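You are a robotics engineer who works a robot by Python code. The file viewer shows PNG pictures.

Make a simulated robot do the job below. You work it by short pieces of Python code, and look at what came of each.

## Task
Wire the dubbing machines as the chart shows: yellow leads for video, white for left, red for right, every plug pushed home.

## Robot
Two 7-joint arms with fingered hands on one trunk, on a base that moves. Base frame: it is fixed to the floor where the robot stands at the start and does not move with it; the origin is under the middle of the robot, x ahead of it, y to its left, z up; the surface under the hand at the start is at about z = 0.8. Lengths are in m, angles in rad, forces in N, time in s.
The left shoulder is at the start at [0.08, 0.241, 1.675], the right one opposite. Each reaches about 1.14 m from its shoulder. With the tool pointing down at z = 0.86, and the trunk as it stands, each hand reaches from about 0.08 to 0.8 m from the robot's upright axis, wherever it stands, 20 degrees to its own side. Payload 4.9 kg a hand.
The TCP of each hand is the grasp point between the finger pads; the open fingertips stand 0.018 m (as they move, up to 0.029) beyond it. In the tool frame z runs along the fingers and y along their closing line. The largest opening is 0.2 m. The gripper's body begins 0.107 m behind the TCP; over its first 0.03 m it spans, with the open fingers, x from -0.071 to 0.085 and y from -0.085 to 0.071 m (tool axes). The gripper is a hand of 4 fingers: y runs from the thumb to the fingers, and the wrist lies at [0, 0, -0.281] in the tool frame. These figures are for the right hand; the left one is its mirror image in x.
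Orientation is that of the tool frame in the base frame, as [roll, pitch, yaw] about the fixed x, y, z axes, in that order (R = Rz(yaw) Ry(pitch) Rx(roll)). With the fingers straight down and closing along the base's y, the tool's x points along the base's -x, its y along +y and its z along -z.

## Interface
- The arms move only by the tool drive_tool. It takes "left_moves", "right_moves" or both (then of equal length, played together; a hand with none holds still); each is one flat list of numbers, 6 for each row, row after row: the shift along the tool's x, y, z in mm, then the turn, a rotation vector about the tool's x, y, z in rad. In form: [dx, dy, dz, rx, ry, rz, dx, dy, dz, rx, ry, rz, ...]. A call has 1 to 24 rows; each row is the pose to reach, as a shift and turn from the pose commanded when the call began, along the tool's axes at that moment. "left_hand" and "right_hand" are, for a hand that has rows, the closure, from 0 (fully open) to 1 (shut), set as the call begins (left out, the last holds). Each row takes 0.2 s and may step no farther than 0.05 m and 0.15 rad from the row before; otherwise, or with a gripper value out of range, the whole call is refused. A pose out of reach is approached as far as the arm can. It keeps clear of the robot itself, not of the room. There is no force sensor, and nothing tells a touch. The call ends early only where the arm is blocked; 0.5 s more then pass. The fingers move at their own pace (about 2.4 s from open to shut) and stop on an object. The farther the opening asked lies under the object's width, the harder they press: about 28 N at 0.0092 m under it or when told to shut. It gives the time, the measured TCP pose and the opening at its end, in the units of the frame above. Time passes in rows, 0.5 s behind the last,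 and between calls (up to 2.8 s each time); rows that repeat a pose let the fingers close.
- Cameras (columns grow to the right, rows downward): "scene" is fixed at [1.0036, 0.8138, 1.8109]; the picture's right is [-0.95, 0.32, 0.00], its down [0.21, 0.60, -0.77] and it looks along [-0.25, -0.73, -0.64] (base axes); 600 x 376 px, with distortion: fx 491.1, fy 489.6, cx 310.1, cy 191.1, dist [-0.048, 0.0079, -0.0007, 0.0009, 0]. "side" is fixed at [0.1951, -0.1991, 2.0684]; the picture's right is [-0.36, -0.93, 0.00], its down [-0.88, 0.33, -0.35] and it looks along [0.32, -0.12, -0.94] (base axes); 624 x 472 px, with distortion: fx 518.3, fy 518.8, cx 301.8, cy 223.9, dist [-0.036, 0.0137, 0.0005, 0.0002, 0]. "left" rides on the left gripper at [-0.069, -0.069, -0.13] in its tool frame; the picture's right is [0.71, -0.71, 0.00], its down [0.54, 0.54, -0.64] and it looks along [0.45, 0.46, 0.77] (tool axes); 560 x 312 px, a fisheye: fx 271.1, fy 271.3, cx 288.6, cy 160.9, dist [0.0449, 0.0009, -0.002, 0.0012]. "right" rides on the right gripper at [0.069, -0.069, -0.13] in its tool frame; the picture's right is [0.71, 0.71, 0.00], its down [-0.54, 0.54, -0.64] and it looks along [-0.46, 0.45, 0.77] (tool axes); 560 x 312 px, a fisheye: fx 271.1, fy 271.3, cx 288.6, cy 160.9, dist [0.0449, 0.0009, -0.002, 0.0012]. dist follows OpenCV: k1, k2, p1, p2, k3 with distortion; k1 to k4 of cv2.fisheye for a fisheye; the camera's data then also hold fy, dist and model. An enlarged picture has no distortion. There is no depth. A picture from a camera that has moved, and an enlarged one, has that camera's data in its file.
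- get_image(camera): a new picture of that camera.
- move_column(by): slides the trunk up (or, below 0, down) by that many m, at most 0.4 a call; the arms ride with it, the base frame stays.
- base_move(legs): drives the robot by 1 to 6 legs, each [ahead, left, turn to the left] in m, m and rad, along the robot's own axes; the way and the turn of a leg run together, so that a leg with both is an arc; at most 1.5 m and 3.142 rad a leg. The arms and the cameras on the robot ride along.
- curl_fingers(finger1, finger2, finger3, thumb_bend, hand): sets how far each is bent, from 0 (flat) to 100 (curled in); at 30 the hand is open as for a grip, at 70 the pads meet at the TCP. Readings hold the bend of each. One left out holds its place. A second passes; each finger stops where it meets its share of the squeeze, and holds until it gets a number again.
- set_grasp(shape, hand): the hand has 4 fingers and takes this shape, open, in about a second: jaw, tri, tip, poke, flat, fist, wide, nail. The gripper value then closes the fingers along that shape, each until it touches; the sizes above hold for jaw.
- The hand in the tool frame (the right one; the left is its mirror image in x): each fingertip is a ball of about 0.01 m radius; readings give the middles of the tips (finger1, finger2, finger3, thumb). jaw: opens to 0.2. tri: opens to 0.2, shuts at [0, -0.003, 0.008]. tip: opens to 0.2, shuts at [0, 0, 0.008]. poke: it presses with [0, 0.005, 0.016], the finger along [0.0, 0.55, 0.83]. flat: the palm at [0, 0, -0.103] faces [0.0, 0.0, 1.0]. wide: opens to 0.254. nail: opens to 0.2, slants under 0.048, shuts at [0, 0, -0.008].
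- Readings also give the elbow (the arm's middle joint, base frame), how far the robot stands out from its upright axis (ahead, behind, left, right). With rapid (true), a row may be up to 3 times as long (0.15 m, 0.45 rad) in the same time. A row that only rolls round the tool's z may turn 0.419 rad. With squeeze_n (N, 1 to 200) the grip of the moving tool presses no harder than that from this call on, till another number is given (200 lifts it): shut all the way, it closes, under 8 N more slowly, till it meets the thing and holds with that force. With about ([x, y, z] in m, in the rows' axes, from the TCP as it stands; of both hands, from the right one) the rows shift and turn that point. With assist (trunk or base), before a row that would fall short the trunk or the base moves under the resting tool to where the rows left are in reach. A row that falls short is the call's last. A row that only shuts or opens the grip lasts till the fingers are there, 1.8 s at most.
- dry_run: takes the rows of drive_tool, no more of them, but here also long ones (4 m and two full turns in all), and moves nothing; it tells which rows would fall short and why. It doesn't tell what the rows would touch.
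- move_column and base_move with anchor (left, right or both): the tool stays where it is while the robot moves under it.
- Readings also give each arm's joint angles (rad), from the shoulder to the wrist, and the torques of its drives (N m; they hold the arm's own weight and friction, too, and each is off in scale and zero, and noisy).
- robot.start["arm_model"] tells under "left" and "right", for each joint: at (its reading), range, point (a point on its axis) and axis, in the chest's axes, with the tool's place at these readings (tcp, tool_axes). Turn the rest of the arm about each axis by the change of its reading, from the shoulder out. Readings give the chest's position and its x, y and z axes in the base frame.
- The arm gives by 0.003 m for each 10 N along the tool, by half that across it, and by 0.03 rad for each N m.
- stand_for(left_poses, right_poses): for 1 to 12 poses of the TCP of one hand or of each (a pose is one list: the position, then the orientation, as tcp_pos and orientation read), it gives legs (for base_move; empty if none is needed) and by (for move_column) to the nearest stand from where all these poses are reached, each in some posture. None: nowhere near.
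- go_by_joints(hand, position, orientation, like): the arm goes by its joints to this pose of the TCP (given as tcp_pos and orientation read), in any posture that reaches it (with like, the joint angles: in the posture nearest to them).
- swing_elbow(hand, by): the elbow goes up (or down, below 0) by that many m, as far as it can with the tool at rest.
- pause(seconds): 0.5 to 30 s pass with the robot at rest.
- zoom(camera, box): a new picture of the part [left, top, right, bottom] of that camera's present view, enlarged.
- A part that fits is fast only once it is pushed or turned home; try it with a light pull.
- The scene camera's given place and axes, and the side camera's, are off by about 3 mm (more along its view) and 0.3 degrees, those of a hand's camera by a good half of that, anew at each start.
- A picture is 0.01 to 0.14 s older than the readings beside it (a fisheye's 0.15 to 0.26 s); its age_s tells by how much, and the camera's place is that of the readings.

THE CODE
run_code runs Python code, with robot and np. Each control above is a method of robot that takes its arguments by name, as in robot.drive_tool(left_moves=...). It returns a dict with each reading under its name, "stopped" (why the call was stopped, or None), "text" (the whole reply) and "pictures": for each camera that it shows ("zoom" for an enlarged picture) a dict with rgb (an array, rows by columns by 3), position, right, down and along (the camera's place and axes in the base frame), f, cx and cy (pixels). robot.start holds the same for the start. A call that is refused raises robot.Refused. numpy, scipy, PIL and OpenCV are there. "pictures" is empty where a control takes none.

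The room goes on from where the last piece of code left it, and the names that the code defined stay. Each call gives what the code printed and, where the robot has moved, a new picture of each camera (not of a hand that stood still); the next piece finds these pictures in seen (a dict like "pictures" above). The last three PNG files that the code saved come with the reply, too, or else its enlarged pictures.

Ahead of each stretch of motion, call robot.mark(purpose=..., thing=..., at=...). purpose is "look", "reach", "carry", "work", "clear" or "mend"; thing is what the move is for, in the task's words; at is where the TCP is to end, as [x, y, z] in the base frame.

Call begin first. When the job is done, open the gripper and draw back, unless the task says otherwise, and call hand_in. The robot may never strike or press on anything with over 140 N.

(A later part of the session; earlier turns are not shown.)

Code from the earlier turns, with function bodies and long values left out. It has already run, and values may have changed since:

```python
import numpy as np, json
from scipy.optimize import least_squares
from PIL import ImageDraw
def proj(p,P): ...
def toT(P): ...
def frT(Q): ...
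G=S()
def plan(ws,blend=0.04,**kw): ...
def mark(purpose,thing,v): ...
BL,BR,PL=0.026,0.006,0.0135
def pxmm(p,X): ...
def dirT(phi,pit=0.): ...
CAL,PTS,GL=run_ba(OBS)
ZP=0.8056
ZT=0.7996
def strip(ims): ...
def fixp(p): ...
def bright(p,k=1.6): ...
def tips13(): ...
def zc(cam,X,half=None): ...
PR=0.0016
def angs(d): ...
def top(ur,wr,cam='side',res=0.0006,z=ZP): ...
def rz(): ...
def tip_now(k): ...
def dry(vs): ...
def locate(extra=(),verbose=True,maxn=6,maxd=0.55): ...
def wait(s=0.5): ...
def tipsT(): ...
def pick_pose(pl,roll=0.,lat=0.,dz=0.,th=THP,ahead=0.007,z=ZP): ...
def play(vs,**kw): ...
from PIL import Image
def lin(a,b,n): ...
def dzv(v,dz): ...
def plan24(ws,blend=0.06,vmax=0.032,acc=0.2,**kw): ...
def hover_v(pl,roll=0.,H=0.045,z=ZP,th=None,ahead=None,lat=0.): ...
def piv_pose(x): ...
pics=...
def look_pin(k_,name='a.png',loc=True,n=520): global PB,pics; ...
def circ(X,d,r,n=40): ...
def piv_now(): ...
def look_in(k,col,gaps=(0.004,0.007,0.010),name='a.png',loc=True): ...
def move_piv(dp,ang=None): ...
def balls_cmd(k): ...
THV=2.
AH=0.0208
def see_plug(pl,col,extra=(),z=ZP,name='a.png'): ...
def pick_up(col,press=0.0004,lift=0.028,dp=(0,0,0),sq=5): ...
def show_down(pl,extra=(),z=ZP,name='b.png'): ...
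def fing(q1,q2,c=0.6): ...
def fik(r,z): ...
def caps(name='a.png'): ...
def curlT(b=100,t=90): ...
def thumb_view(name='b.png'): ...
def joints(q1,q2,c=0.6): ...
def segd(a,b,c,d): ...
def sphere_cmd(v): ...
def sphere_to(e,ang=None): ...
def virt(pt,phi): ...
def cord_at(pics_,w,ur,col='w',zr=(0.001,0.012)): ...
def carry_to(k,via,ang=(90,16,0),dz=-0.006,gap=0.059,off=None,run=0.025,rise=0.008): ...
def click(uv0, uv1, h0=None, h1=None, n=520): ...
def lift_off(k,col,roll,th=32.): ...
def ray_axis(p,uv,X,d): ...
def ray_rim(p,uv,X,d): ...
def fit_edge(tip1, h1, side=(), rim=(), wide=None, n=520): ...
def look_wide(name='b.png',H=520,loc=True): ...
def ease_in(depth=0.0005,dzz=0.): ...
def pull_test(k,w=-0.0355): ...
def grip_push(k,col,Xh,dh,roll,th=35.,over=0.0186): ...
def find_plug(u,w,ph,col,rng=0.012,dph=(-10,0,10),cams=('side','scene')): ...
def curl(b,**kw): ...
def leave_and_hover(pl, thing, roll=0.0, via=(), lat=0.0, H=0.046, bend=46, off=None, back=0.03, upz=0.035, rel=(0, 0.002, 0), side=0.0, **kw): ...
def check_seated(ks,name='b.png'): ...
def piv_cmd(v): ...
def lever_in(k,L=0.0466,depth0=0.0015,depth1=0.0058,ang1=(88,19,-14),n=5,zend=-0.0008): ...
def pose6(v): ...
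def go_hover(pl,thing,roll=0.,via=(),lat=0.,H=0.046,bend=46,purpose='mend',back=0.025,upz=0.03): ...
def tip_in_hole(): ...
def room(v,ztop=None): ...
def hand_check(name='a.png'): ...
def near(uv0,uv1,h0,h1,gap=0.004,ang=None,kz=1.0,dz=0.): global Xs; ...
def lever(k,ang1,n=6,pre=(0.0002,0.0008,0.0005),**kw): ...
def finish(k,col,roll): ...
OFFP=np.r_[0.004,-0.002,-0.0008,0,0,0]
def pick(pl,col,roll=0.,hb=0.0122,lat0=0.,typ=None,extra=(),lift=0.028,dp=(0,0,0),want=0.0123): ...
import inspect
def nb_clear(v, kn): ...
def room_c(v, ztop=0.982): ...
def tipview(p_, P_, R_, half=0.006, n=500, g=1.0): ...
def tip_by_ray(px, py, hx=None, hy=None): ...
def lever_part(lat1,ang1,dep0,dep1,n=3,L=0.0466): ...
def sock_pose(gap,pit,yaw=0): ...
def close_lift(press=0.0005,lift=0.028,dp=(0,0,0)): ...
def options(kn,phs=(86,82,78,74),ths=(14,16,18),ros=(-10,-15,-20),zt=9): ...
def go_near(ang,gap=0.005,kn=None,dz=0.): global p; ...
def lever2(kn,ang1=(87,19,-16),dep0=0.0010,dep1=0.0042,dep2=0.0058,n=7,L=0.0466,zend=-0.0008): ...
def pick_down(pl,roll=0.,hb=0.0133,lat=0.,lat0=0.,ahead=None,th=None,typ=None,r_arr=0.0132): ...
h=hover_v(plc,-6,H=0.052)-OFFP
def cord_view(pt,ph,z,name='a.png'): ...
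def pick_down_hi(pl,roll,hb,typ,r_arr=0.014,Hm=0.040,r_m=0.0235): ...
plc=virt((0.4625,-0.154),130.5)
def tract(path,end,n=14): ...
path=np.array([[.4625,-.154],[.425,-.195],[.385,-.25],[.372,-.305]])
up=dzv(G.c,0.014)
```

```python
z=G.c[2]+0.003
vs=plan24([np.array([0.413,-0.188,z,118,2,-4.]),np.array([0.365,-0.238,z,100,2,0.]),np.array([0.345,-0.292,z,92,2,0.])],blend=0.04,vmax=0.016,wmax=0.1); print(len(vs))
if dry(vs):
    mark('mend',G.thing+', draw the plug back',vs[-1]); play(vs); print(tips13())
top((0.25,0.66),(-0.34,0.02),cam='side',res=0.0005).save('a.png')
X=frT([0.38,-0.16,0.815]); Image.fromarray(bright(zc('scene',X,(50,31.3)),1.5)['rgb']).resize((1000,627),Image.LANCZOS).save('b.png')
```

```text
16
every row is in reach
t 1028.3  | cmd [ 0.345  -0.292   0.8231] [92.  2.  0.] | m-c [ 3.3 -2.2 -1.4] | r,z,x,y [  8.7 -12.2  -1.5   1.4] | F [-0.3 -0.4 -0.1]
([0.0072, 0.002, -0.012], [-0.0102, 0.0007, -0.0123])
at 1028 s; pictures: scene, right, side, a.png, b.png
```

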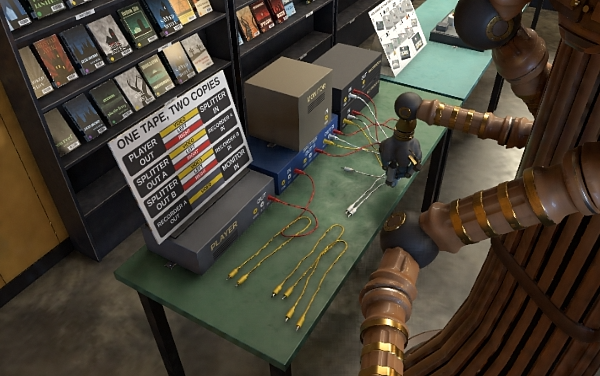

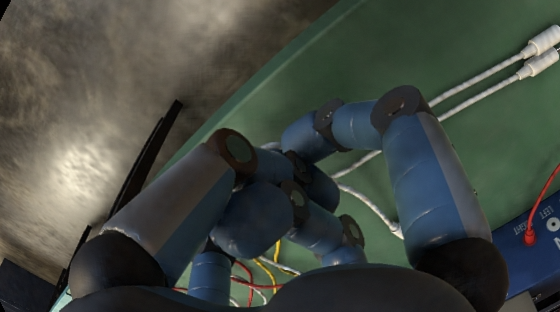

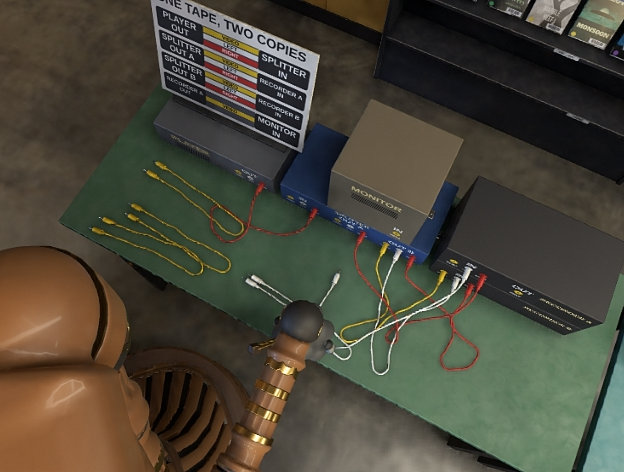

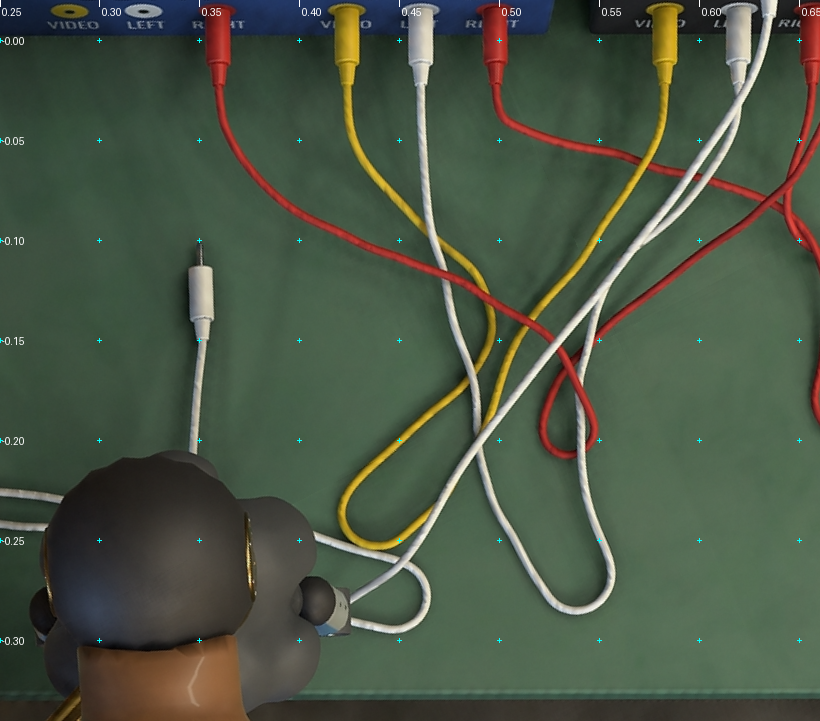

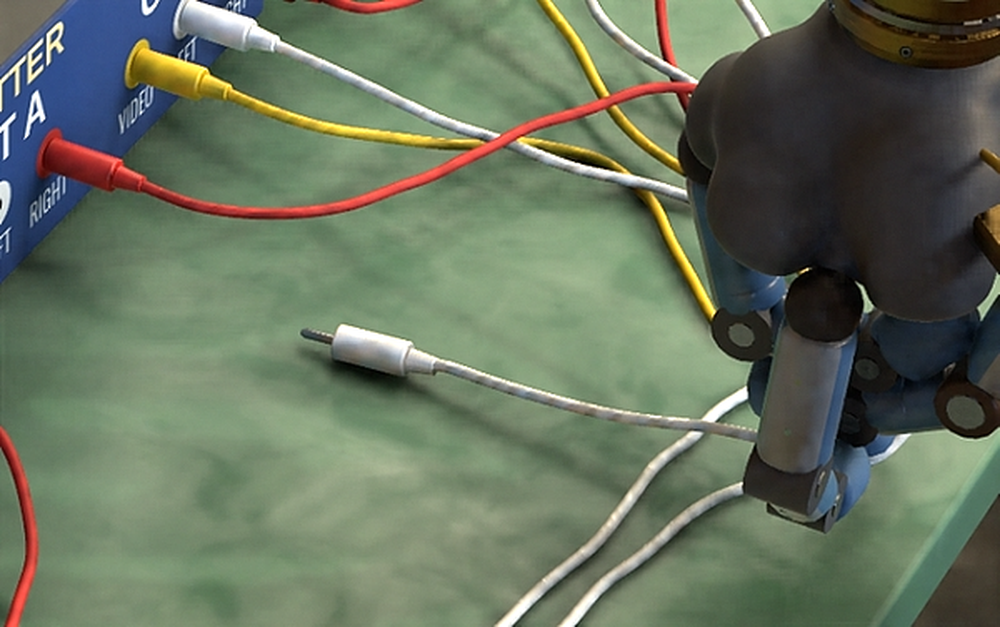

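```python
v=dzv(G.c,-0.013); mark('mend',G.thing+', let go',dzv(G.c,0.02))
play([dzv(G.c,-0.007),v],squeeze_n=4); curl(46)
play(plan([dzv(G.c,0.034)],vmax=0.012)); print(tips13())
top((0.25,0.66),(-0.34,0.02),cam='side',res=0.0005).save('a.png')
X=frT([0.38,-0.20,0.815]); Image.fromarray(bright(zc('scene',X,(50,31.3)),1.5)['rgb']).resize((1000,627),Image.LANCZOS).save('b.png')
```

```text
t 1029.0  | cmd [ 0.345  -0.292   0.8101] [92.  2.  0.] | m-c [ 4.6  0.1 -1.6] | r,z,x,y [  9.  -11.5  -1.2   0. ] | F [-0.1 -0.2  1.3]
curl 46 t 1030.3  | cmd [ 0.345  -0.292   0.8101] [92.  2.  0.] | m-c [ 4.2 -0.2 -1.1] | r,z,x,y [17.4 -5.6 -0.6 -0.2] | F [ 0.2 -0.3  0.6]
t 1032.5  | cmd [ 0.345  -0.292   0.8441] [92.  2.  0.] | m-c [ 3.2 -1.2 -0.8] | r,z,x,y [37.8  4.6 -0.9 -0.4] | F [ 0.3  0.2 -0.8]
([0.0369, -0.0003, 0.0045], [-0.0387, -0.0006, 0.0047])
at 1033 s; pictures: scene, right, side, a.png, b.png
```

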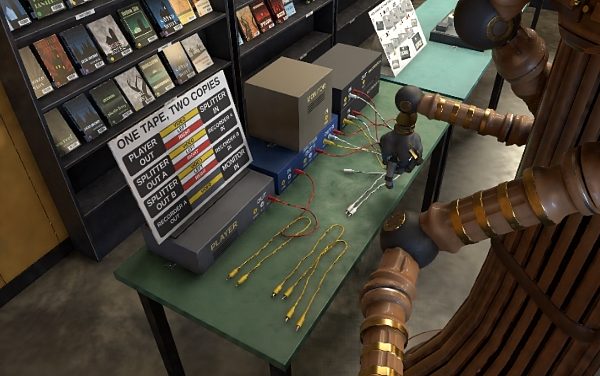

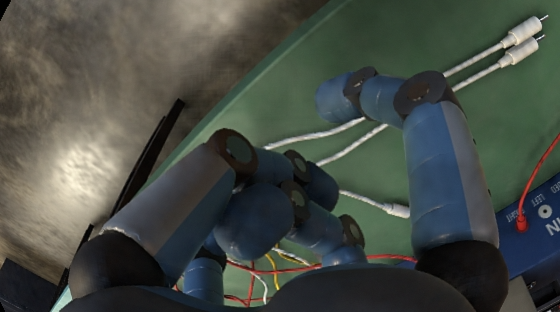

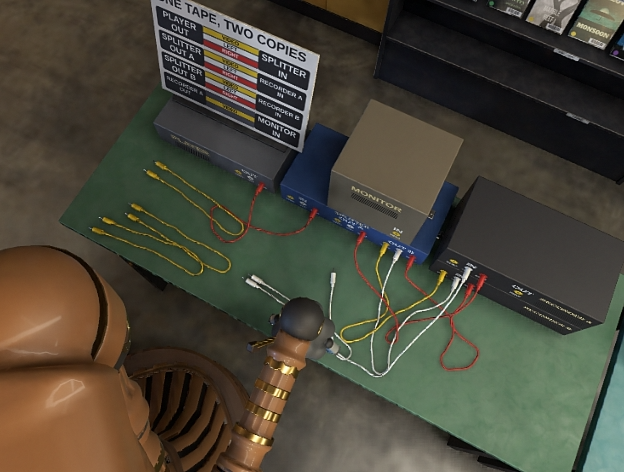

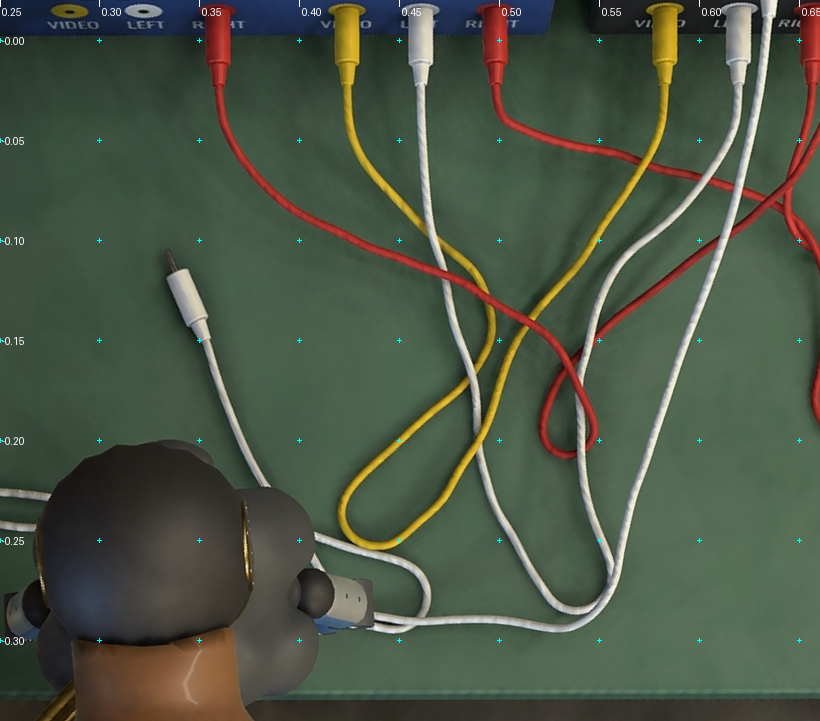

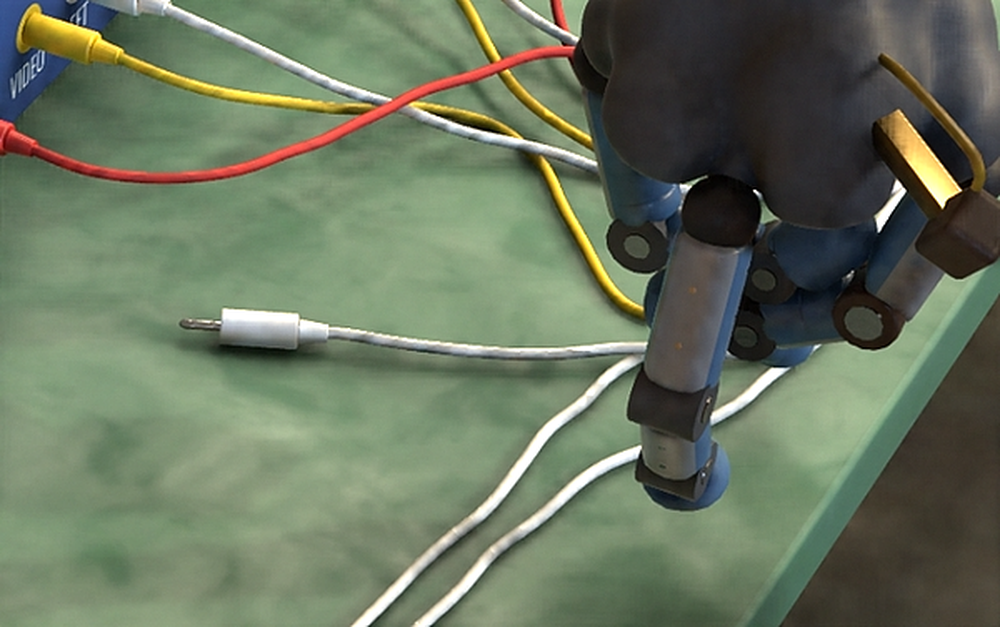

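```python
pl=find_plug(.344,-.128,114,'w',rng=0.003,dph=(-3,3)); G.thing='white lead, second plug'
h=hover_v(pl,-3,H=0.046)-OFFP; vs=plan24([h],vmax=0.035,acc=0.3)
if dry(vs):
    mark('mend',G.thing,h); play(vs,squeeze_n=200)
    if rz()[0]<0.067: wait(0.5)
    print(G.r['right_fingertips']); pl=see_plug(pl,'w')
```

```text
[  0.3438  -0.1288 114.088 ] 0.46
every row is in reach
t 1034.5  | cmd [ 0.3481 -0.1455  0.8371] [114.1   2.   -3. ] | m-c [ 2.9 -1.4 -2.4] | r,z,x,y [70.4  8.7  0.3 -0.3] | F [0.5 0.1 0.3]
[[0.0707, 0.0, 0.0094], [0.0006, -0.0237, -0.0739], [-0.07, -0.0006, 0.008], [-0.0001, 0.0229, -0.0233]]
locate ['SA_L', 'SA_V', 'SI_V'] true-meas [ 1.6 -0.7  0.4] true-cmd [ 4.5 -2.1 -2. ] [-0.3  -0.04  0.05] res mm 0.09
hand cam [  0.3436  -0.1286 113.1819] 0.6 vs given [-0.2  0.2 -0.9]
two cams [ 0.3435 -0.1289  0.8059] [113.9   0.2] [(np.float32(0.56), np.float32(0.3)), (np.float32(0.28), np.float32(0.34))]
at 1035 s; pictures: scene, right, side, a.png
```

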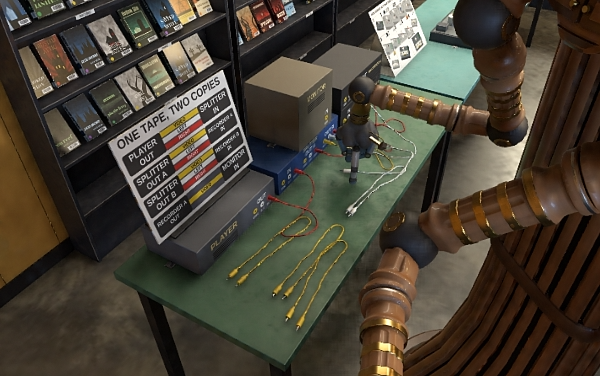

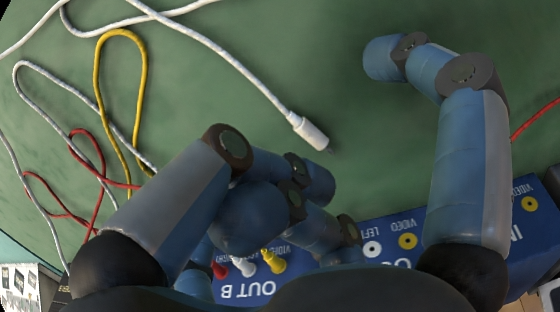

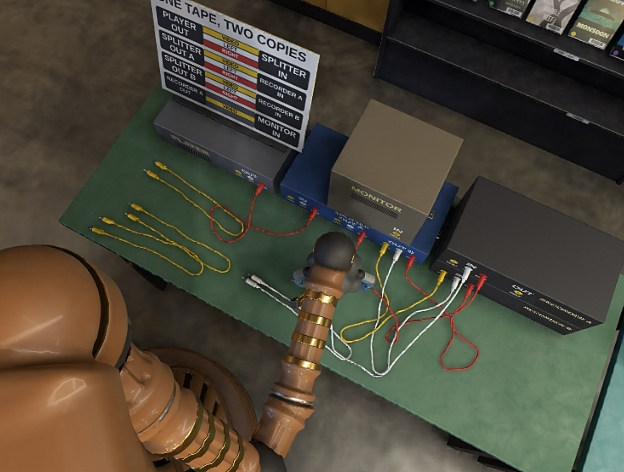

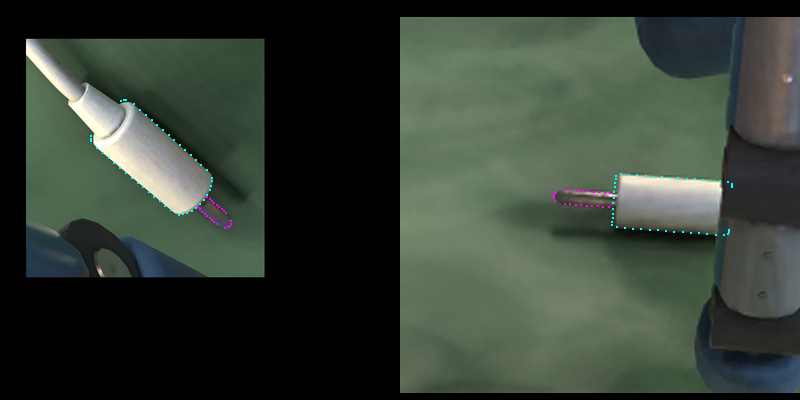

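```python
k='SA_L'; pl=np.array([0.3436,-0.1287,113.6])
if pick(pl,'w',roll=-3,typ=[0.0042,-0.0016,-0.0014]):
    carry_to(k,[[0.335,-0.125,0.852,100,10,-7]],ang=(79,17.5,-13),dz=-0.008,gap=0.058,run=0.02,rise=0.02)
    look_wide(); look_pin(k,loc=False); tip_now(k)
else: show_down(pl)
```

```text
t 1035.1  | cmd [ 0.3473 -0.1456  0.8361] [113.6   2.   -3. ] | m-c [ 4.9  0.5 -0.8] | r,z,x,y [70.4  8.7  0.3 -0.3] | F [ 0.2 -0.1 -0.2]
curl 100 t 1036.4  | cmd [ 0.3473 -0.1456  0.8361] [113.6   2.   -3. ] | m-c [ 4.8  0.5 -0.7] | r,z,x,y [55.   8.1  0.2  0.2] | F [ 0.3  0.  -0.3]
t 1038.3  | cmd [ 0.3473 -0.1456  0.8211] [113.6   2.   -3. ] | m-c [ 3.7 -1.3 -0.7] | r,z,x,y [25.7 -2.3 -0.6 -0.1] | F [ 0.2 -0.1  0.6]
t 1041.5  | cmd [ 0.3473 -0.1456  0.8039] [113.6   2.   -3. ] | m-c [ 3.6 -1.5 -1.2] | r,z,x,y [10.2 -9.8  1.   0.4] | F [ 0.3  0.7 -0.7]
locate ['SI_L', 'SI_V'] true-meas [ 0.5  0.1 -0.6] true-cmd [ 4.  -1.4 -1.8] [0.04 0.06 0.11] res mm 0.1
balls z 12.2 final 12.9 press 0.6 rear face [-0.4  7.  -3.2]
t 1042.0  | cmd [ 0.3473 -0.1456  0.8032] [113.6   2.   -3. ] | m-c [ 3.5 -1.4 -0.5] | r,z,x,y [10.2 -9.8  1.   0.4] | F [ 0.3  0.4 -0.5]
curl 100 t 1042.9  | cmd [ 0.3473 -0.1456  0.8032] [113.6   2.   -3. ] | m-c [ 3.6 -1.5 -0.2] | r,z,x,y [ 9.8 -9.   0.   0. ] | F [ 0.   0.7 -1.6]
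t 1044.3  | cmd [ 0.3473 -0.1456  0.8312] [113.6   2.   -3. ] | m-c [ 4.9 -1.  -1.2] | r,z,x,y [ 9.8 -9.   0.   0. ] | F [ 0.  -0.1 -0.7]
[[0.0098, 0.0001, -0.0093], [0.0002, -0.0199, -0.0736], [-0.0098, -0.0001, -0.0087], [0.0002, 0.0244, -0.026]]
10 rows
every row is in reach
t 1046.8  | cmd [ 0.321  -0.052   0.8277] [ 79.   17.5 -13. ] | m-c [ 5.  -0.6 -2. ] | r,z,x,y [ 9.8 -9.   0.   0. ] | F [ 0.8  0.3 -0.1]
([0.0098, 0.0001, -0.0093], [-0.0098, -0.0001, -0.0087]) [-0.215, -0.363, 1.037, 2.0, 0.012, -1.566, 0.251]
locate ['SA_L'] true-meas [ 1.  -0.3  0.9] true-cmd [ 6.  -0.9 -1.2] [ 0.2  -0.04 -0.12] res mm 0.09
tip-socket mm [  7.3 -11.8   8. ] [83.8 18.9]
at 1047 s; pictures: scene, right, side, b.png, a.png
```

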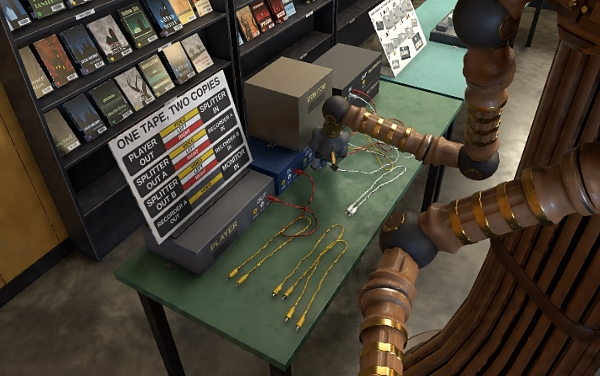

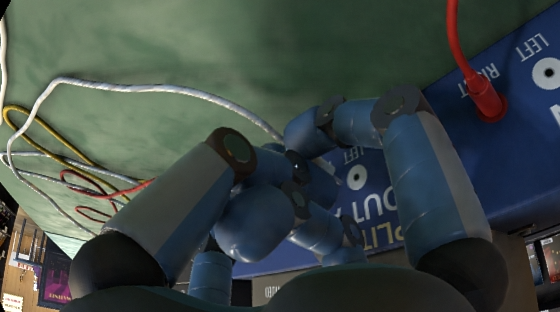

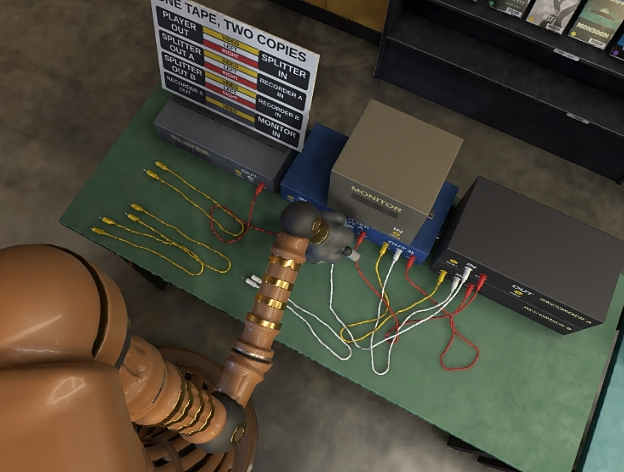

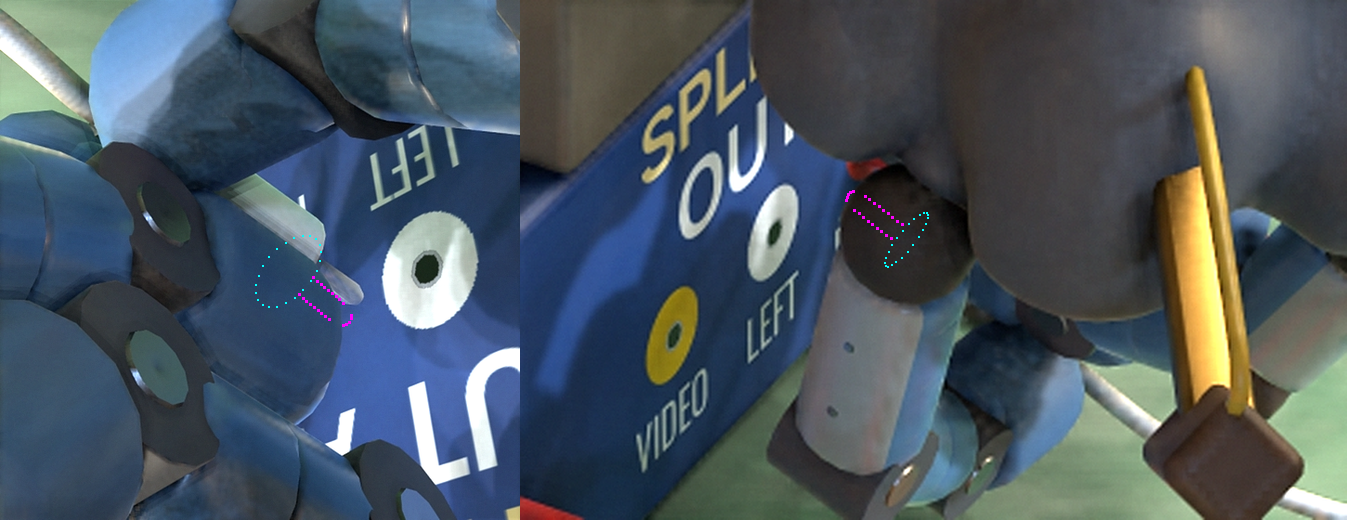

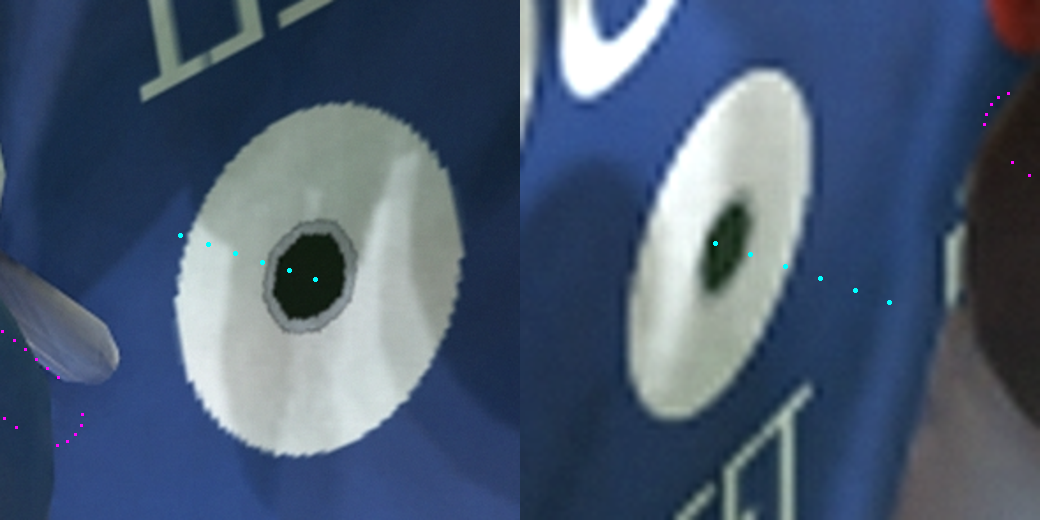

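```python
def fit_hand(tip0,h0,side=(),rim=(),s0=-0.2,n=520):
    p1,b=pics[0],PB[0]; f=lambda a:np.array(a,float)/b[1]+np.array(b[0][:2])-0.5
    uv=f(tip0)-(f(h0)-proj(p1,frT(PTS[k]))[0]); p0=G.wide[0]; s=p0['rgb'].shape[0]/520
    def res(y):
        Xt,dt=piv_pose(y); X=G.tP+G.tR@Xt; d=G.tR@dt; Sp=X+d*(BL/2+PL-PR)
        out=list((proj(p1,Sp)[0]-uv)/pxmm(p1,Sp)/0.15)
        out+=[(ray_axis(p0,np.array(a)*s-.5,X,d)-BR)*1000/0.3 for a in side]+[ray_rim(p0,np.array(a)*s-.5,X,d)*1000/0.3 for a in rim]
        return np.r_[out,(y[0]-s0)/0.5,y[1]/30,y[2]/30,y[3]/0.5,y[4]/0.7]
    r=min((least_squares(res,np.array([0,a,b_,0,0.])) for a in (0,10) for b_ in (-3,4)),key=lambda r:r.cost)
    G.x=r.x; G.Xt,G.dt=piv_pose(G.x); G.off=G.t-G.c; G.e_s=toT(G.tP+G.tR@(G.Xt+G.dt*(BL/2+PL-PR)))-PTS[k]
    C=toT(G.tP+G.tR@np.array([0.069,-0.069,-0.13])); G.ray=(PTS[k]-C)/np.linalg.norm(PTS[k]-C)
    print('fit',np.round(r.x,1),'res',np.round(r.fun[:-5],1),'sphere-socket',np.round(G.e_s*1000,1),'world',angs(G.tR@G.dt))
    print('ray',np.round(G.ray,2),'off the ray',np.round((G.e_s-G.ray*(G.e_s@G.ray))*1000,2),'along',round(G.e_s@G.ray*1000,1))
fit_hand((86,351),(310,277),side=[(270,185),(300,207)],rim=[(325,240),(321,259)])
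options('SA_R',phs=(84,80,76),ths=(16,18),ros=(-13,))
look_wide(loc=False)
```

```text
fit [-0.4  0.3  4.5 -0.4 -0. ] res [-0.4  0.1 -0.1 -0.4  0.9  0.1] sphere-socket [  4.3 -12.9   5.4] world [87.9 16.2]
ray [ 0.55  0.74 -0.39] off the ray [ 9.38 -6.05  1.72] along -9.2
84 16 -13 entry 14.9 [92.5 14.7] [24.8 14.5] room [ 2.6 21.3] 6.9
84 18 -13 entry 16.9 [93.1 16.7] [24.4 13.8] room [ 6.3 19.4] 10.9
80 16 -13 entry 14.8 [88.5 14.7] [27.6 17.3] room [ 0.3 21.3] 5.1
80 18 -13 entry 16.7 [89.1 16.7] [27.2 16.6] room [ 4.1 19.4] 9.1
76 16 -13 entry 15.7 [84.5 14.7] [30.4 20.3] room [-2.2 21.3] 3.2
76 18 -13 entry 17.4 [85.1 16.7] [30.  19.6] room [ 1.5 19.4] 7.1
at 1047 s; pictures: b.png
```

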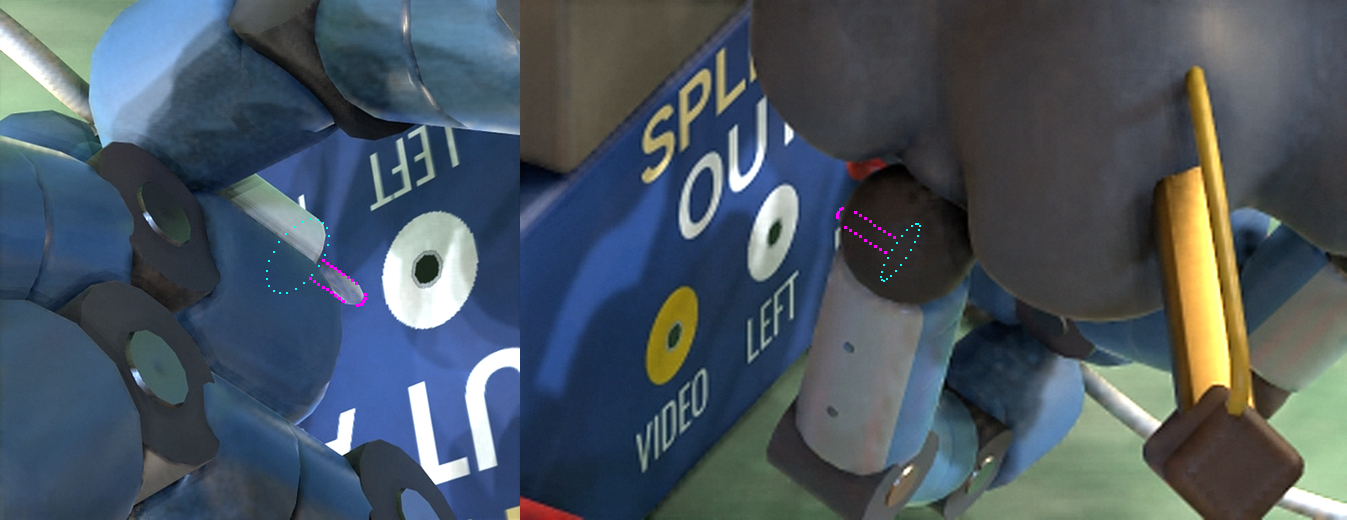

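```python
go_near((83,17,-14),gap=0.0045,kn='SA_R')
```

```text
[29.3, 26.3, 22.7, 20.4, 19.7]
room [ 8.7 19.8]
t 1048.1  | cmd [ 0.3199 -0.0437  0.8229] [ 83.  17. -14.] | m-c [ 5.  -1.7 -0.3] | r,z,x,y [ 9.8 -9.   0.   0. ] | F [ 0.4  0.1 -0. ]
([0.0098, 0.0001, -0.0093], [-0.0098, -0.0001, -0.0087])
locate ['SI_L', 'SA_V', 'SA_L'] true-meas [ 0.  -0.3 -0.6] true-cmd [ 5.1 -2.  -0.9] [-0.14 -0.07 -0.06] res mm 0.2
tip-socket mm [-0.7 -4.1  0.7] [91.7 15.5]
at 1048 s; pictures: scene, right, side, b.png, a.png
```

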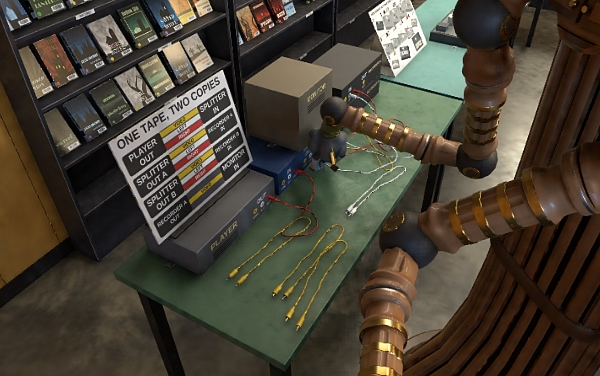

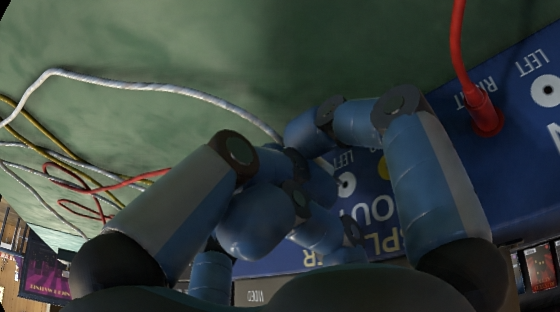

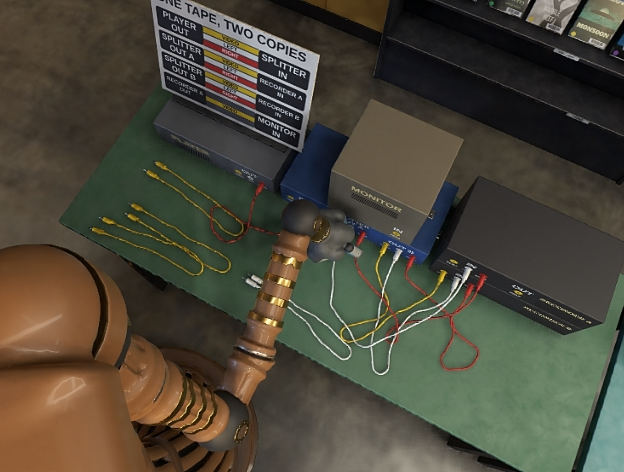

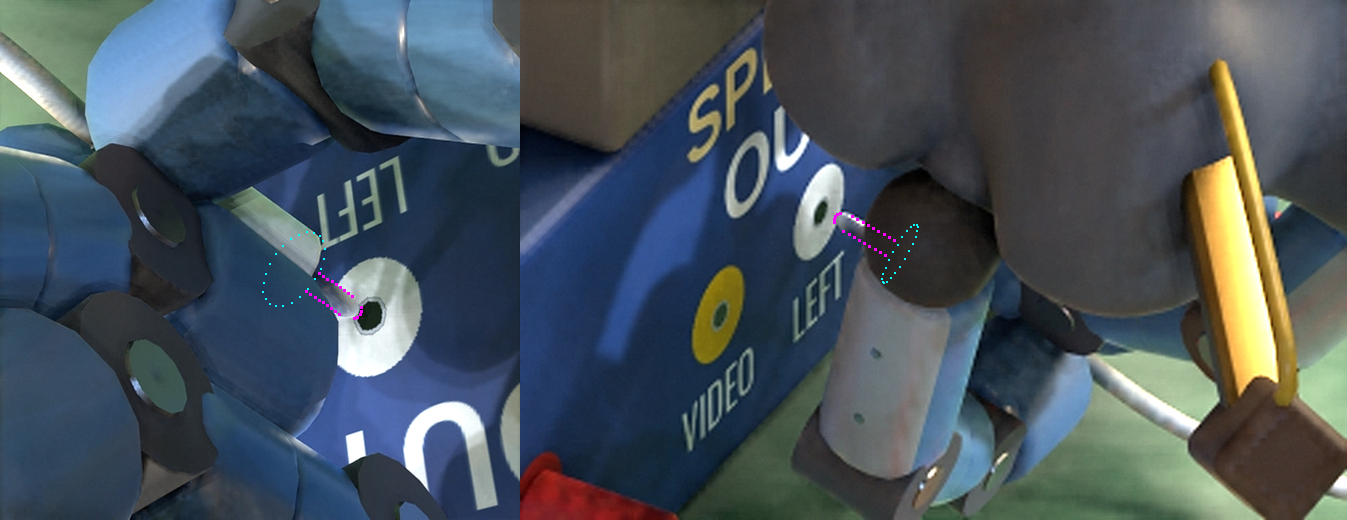

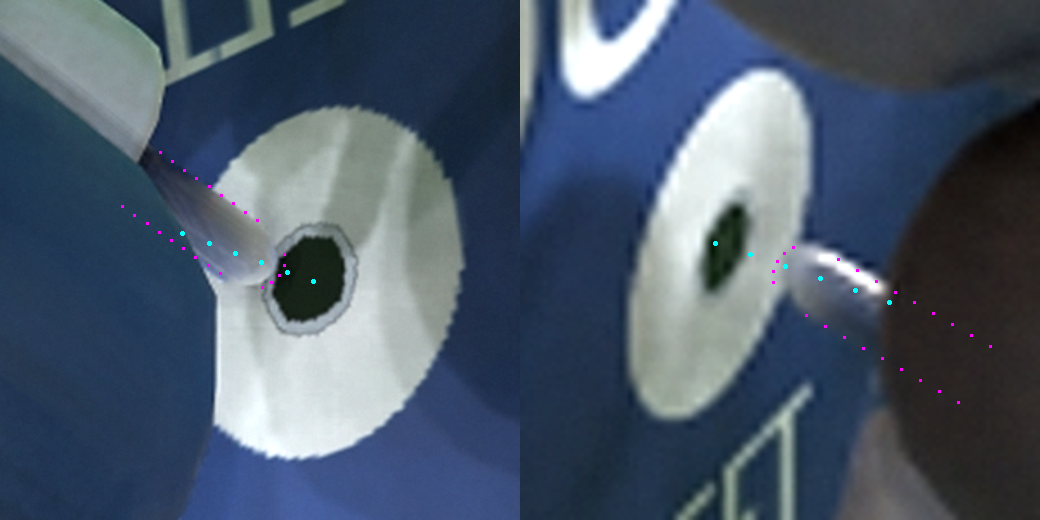

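```python
Xs=click((241,256),(820,278),(309,279),(725,247))
ease_in(0.0005,dzz=0.0002); print(tips13()); look_pin(k); tip_now(k)
```

```text
res mm [ 0. -0.  0. -0.]
sphere-socket [-0.2 -5.6  0.3] slide,pitch,yaw [-0.5  0.2  3.5] world [90.7 15.7]
t 1049.1  | cmd [ 0.3201 -0.0377  0.8228] [ 83.  17. -14.] | m-c [ 4.8 -2.8 -0.8] | r,z,x,y [ 9.8 -9.   0.   0. ] | F [0.6 0.5 0. ]
([0.0098, 0.0001, -0.0093], [-0.0098, -0.0001, -0.0087])
locate ['SI_L', 'SA_V', 'SA_L'] true-meas [-0.4 -0.3 -0.2] true-cmd [ 4.4 -3.1 -1. ] [-0.18 -0.12 -0.01] res mm 0.23
tip-socket mm [-0.6  0.9  0.5] [90.6 15.6]
at 1049 s; pictures: scene, right, side, a.png
```

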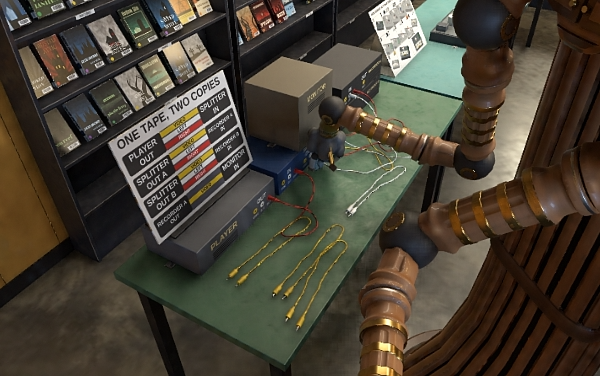

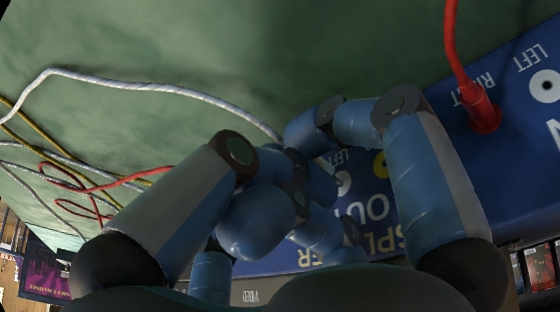

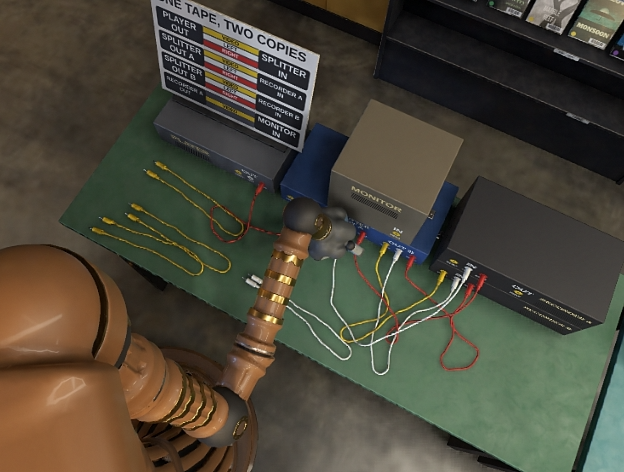

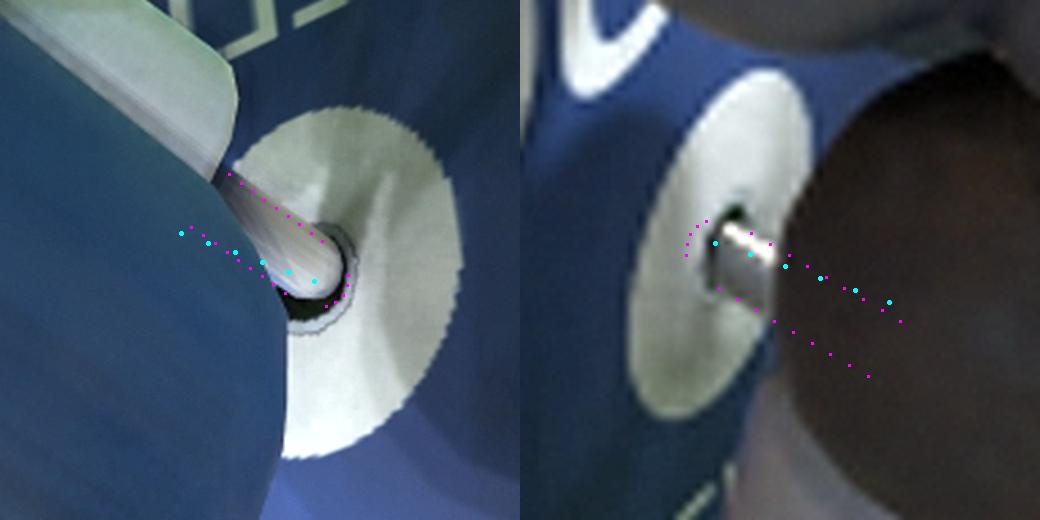

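```python
lever2('SA_R',n=5,dep0=0.0014,dep1=0.0045,dep2=0.0062)
```

```text
pivot [ -0.1 -44.8 -12.4] depth now 0.1
[(15.4, 3.6), (16.3, 4.3), (17.6, 5.1), (18.9, 6.0), (20.0, 7.1), (21.2, 8.3), (20.8, 7.5), (20.5, 6.6)]
t 1050.9  | cmd [ 0.3202 -0.0331  0.8344] [ 87.  19. -16.] | m-c [ 5.3 -3.  -1.4] | r,z,x,y [10.6 -8.4  0.8 -1.6] | F [0.2 3.5 0.8]
([0.0114, -0.0016, -0.0075], [-0.0097, -0.0016, -0.0092])
locate ['SI_L', 'SA_V', 'SA_L', 'M_V'] true-meas [-0.2  0.2  0.2] true-cmd [ 5.  -2.9 -1.2] [-0.07  0.02 -0.06] res mm 0.19
pivot [  0.6 -40.1  -0.9]
at 1051 s; pictures: scene, right, side, a.png
```

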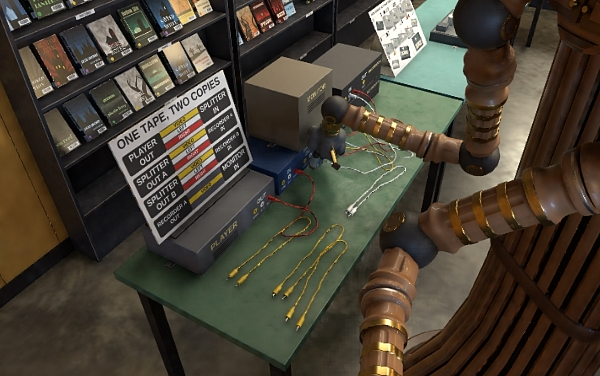

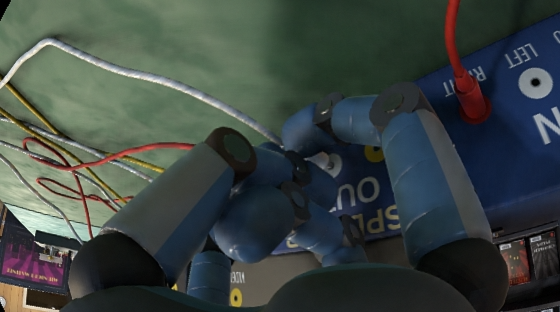

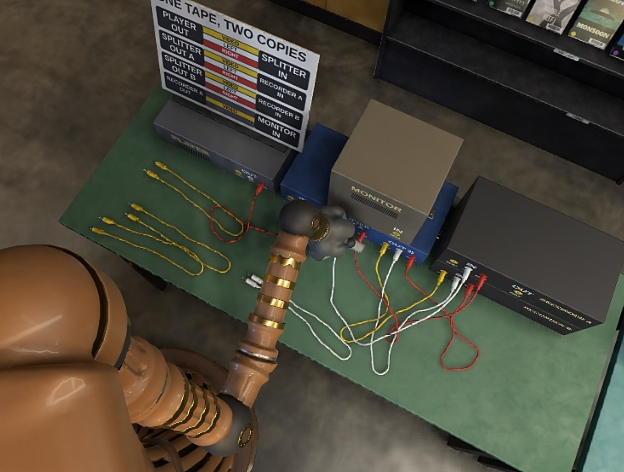

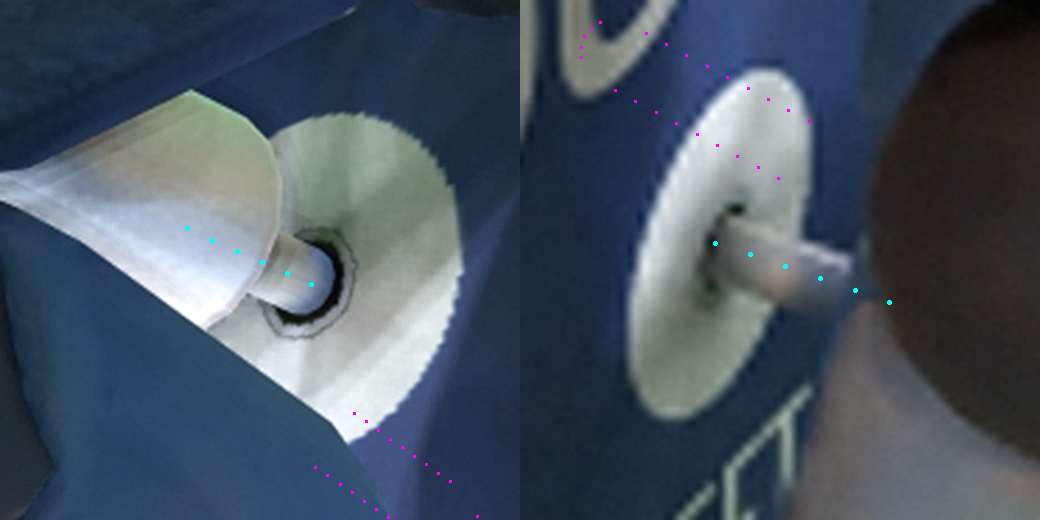

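```python
src=inspect.getsource(grip_push)
src=src.replace("curl(70); curl(100); print(tips13())","""if force()[2]<-2.2: print('STOP: touching'); look_home(k); return False
    curl(70); curl(100); print(tips13())
    if not(0.0095<rz()[0]<0.0118 and 0.0068<rz()[1]<0.0105): print('STOP: grip'); look_home(k); return False""")
src=src.replace("if force()[1]>18:","if force()[1]>18 or rz()[0]<0.0085:")
exec(src); GRIP_SRC=src
def finish(k,col,roll):
    Xh,dh=lift_off(k,col,roll); g,pt,yw,sc=G.sock; G.Xh,G.dh=Xh,dh
    if not(9<g<12.3 and 2<pt<14 and (abs(yw)<7 and sc>0.14 or abs(yw)<11 and sc>0.25)): print('CHECK'); return False
    if roll<-10 and yw>0: G.Xh,G.dh=Xh,dh=sock_pose(g/1000,pt,0)
    if grip_push(k,col,Xh,dh,roll): pull_test(k,w=-0.0368); return True
    return False
ok=finish(k,'w',-14); print(ok)
```

```text
t 1052.7  | cmd [ 0.3191 -0.0402  0.8536] [ 90.  32. -14.] | m-c [ 4.1 -1.3 -1.1] | r,z,x,y [10.5 -9.   0.3 -0.4] | F [ 0.4  0.6 -1. ]
curl 65.5 t 1054.0  | cmd [ 0.3191 -0.0402  0.8536] [ 90.  32. -14.] | m-c [ 4.3 -1.5 -1.1] | r,z,x,y [18.8  4.9 -0.6 -0.1] | F [0.3 0.  0.2]
[[0.0181, 0.0004, 0.0054], [-0.0002, -0.0241, -0.0714], [-0.0194, -0.0006, 0.0044], [0.0002, 0.0245, -0.0292]]
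locate ['SI_L', 'SI_V', 'M_V'] true-meas [ 0.3 -0.7  0.2] true-cmd [ 4.6 -2.2 -0.9] [-0.02  0.02 -0.13] res mm 0.05
gap mm 10.1 pitch 4.7 yaw 5.0 score 0.32
relief in tool [ 1.  -8.8 27.3] tips [-0.0004 -0.0478  0.0197]
grip at [  0.  -43.2  -4. ]
t 1055.7  | cmd [ 0.3195 -0.0373  0.8318] [ 90.  37. -14.] | m-c [ 4.6 -2.8 -0.8] | r,z,x,y [22.3  8.3  0.1  0. ] | F [ 0.1 -0.5  0.5]
locate ['SI_L', 'SA_L', 'M_V'] true-meas [0.  0.2 0.5] true-cmd [ 4.6 -2.5 -0.3] [-0.16  0.13 -0.03] res mm 0.1
miss [ 0.   0.3 -0. ]
curl 70 t 1056.9  | cmd [ 0.3195 -0.0373  0.8318] [ 90.  37. -14.] | m-c [ 4.5 -3.4 -0.5] | r,z,x,y [11.2 10.  -0.1 -0.4] | F [0.2 1.4 0.4]
curl 100 t 1057.8  | cmd [ 0.3195 -0.0373  0.8318] [ 90.  37. -14.] | m-c [ 4.6 -3.  -0.5] | r,z,x,y [10.5  9.   0.7  0.1] | F [0.  1.6 0.3]
([0.0111, -0.0001, 0.0089], [-0.0098, 0.0003, 0.009])
t 1059.3  | cmd [ 0.3184 -0.0245  0.839 ] [ 90.  35. -14.] | m-c [ 4.3 -3.8 -1. ] | r,z,x,y [10.2  8.7  0.5 -4.4] | F [0.3 9.4 1.5]
([0.0107, -0.0043, 0.0086], [-0.0097, -0.0045, 0.0088])
locate ['SI_L', 'SA_L', 'M_V'] true-meas [ 0.6 -2.4 -0.1] true-cmd [ 5.  -6.3 -1.1] [-0.05  0.1   0.05] res mm 0.19
balls [ -0.6 -37.6  -0.8]
t 1060.6  | cmd [ 0.3176 -0.0126  0.8422] [ 90.  35. -14.] | m-c [ 3.8 -6.6 -1.4] | r,z,x,y [11.2  9.   0.1 -8.1] | F [-0.  17.1  1.5]
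([0.0113, -0.0085, 0.0088], [-0.0111, -0.0077, 0.0091])
locate ['SI_L', 'SA_L'] true-meas [ 1.1 -1.4  0.5] true-cmd [ 5.  -8.  -0.9] [-0.17 -0.24 -0.  ] res mm 0.16
balls [ -0.4 -30.3   0.6]
t 1061.9  | cmd [ 0.3198 -0.0308  0.8355] [ 90.  35. -14.] | m-c [ 3.1  1.2 -0.7] | r,z,x,y [11.2  8.6  0.3  1.6] | F [-0.5 -1.2 -1.7]
([0.0115, 0.0017, 0.0086], [-0.0108, 0.0014, 0.0087])
True
at 1062 s; pictures: scene, right, side, a.png
```

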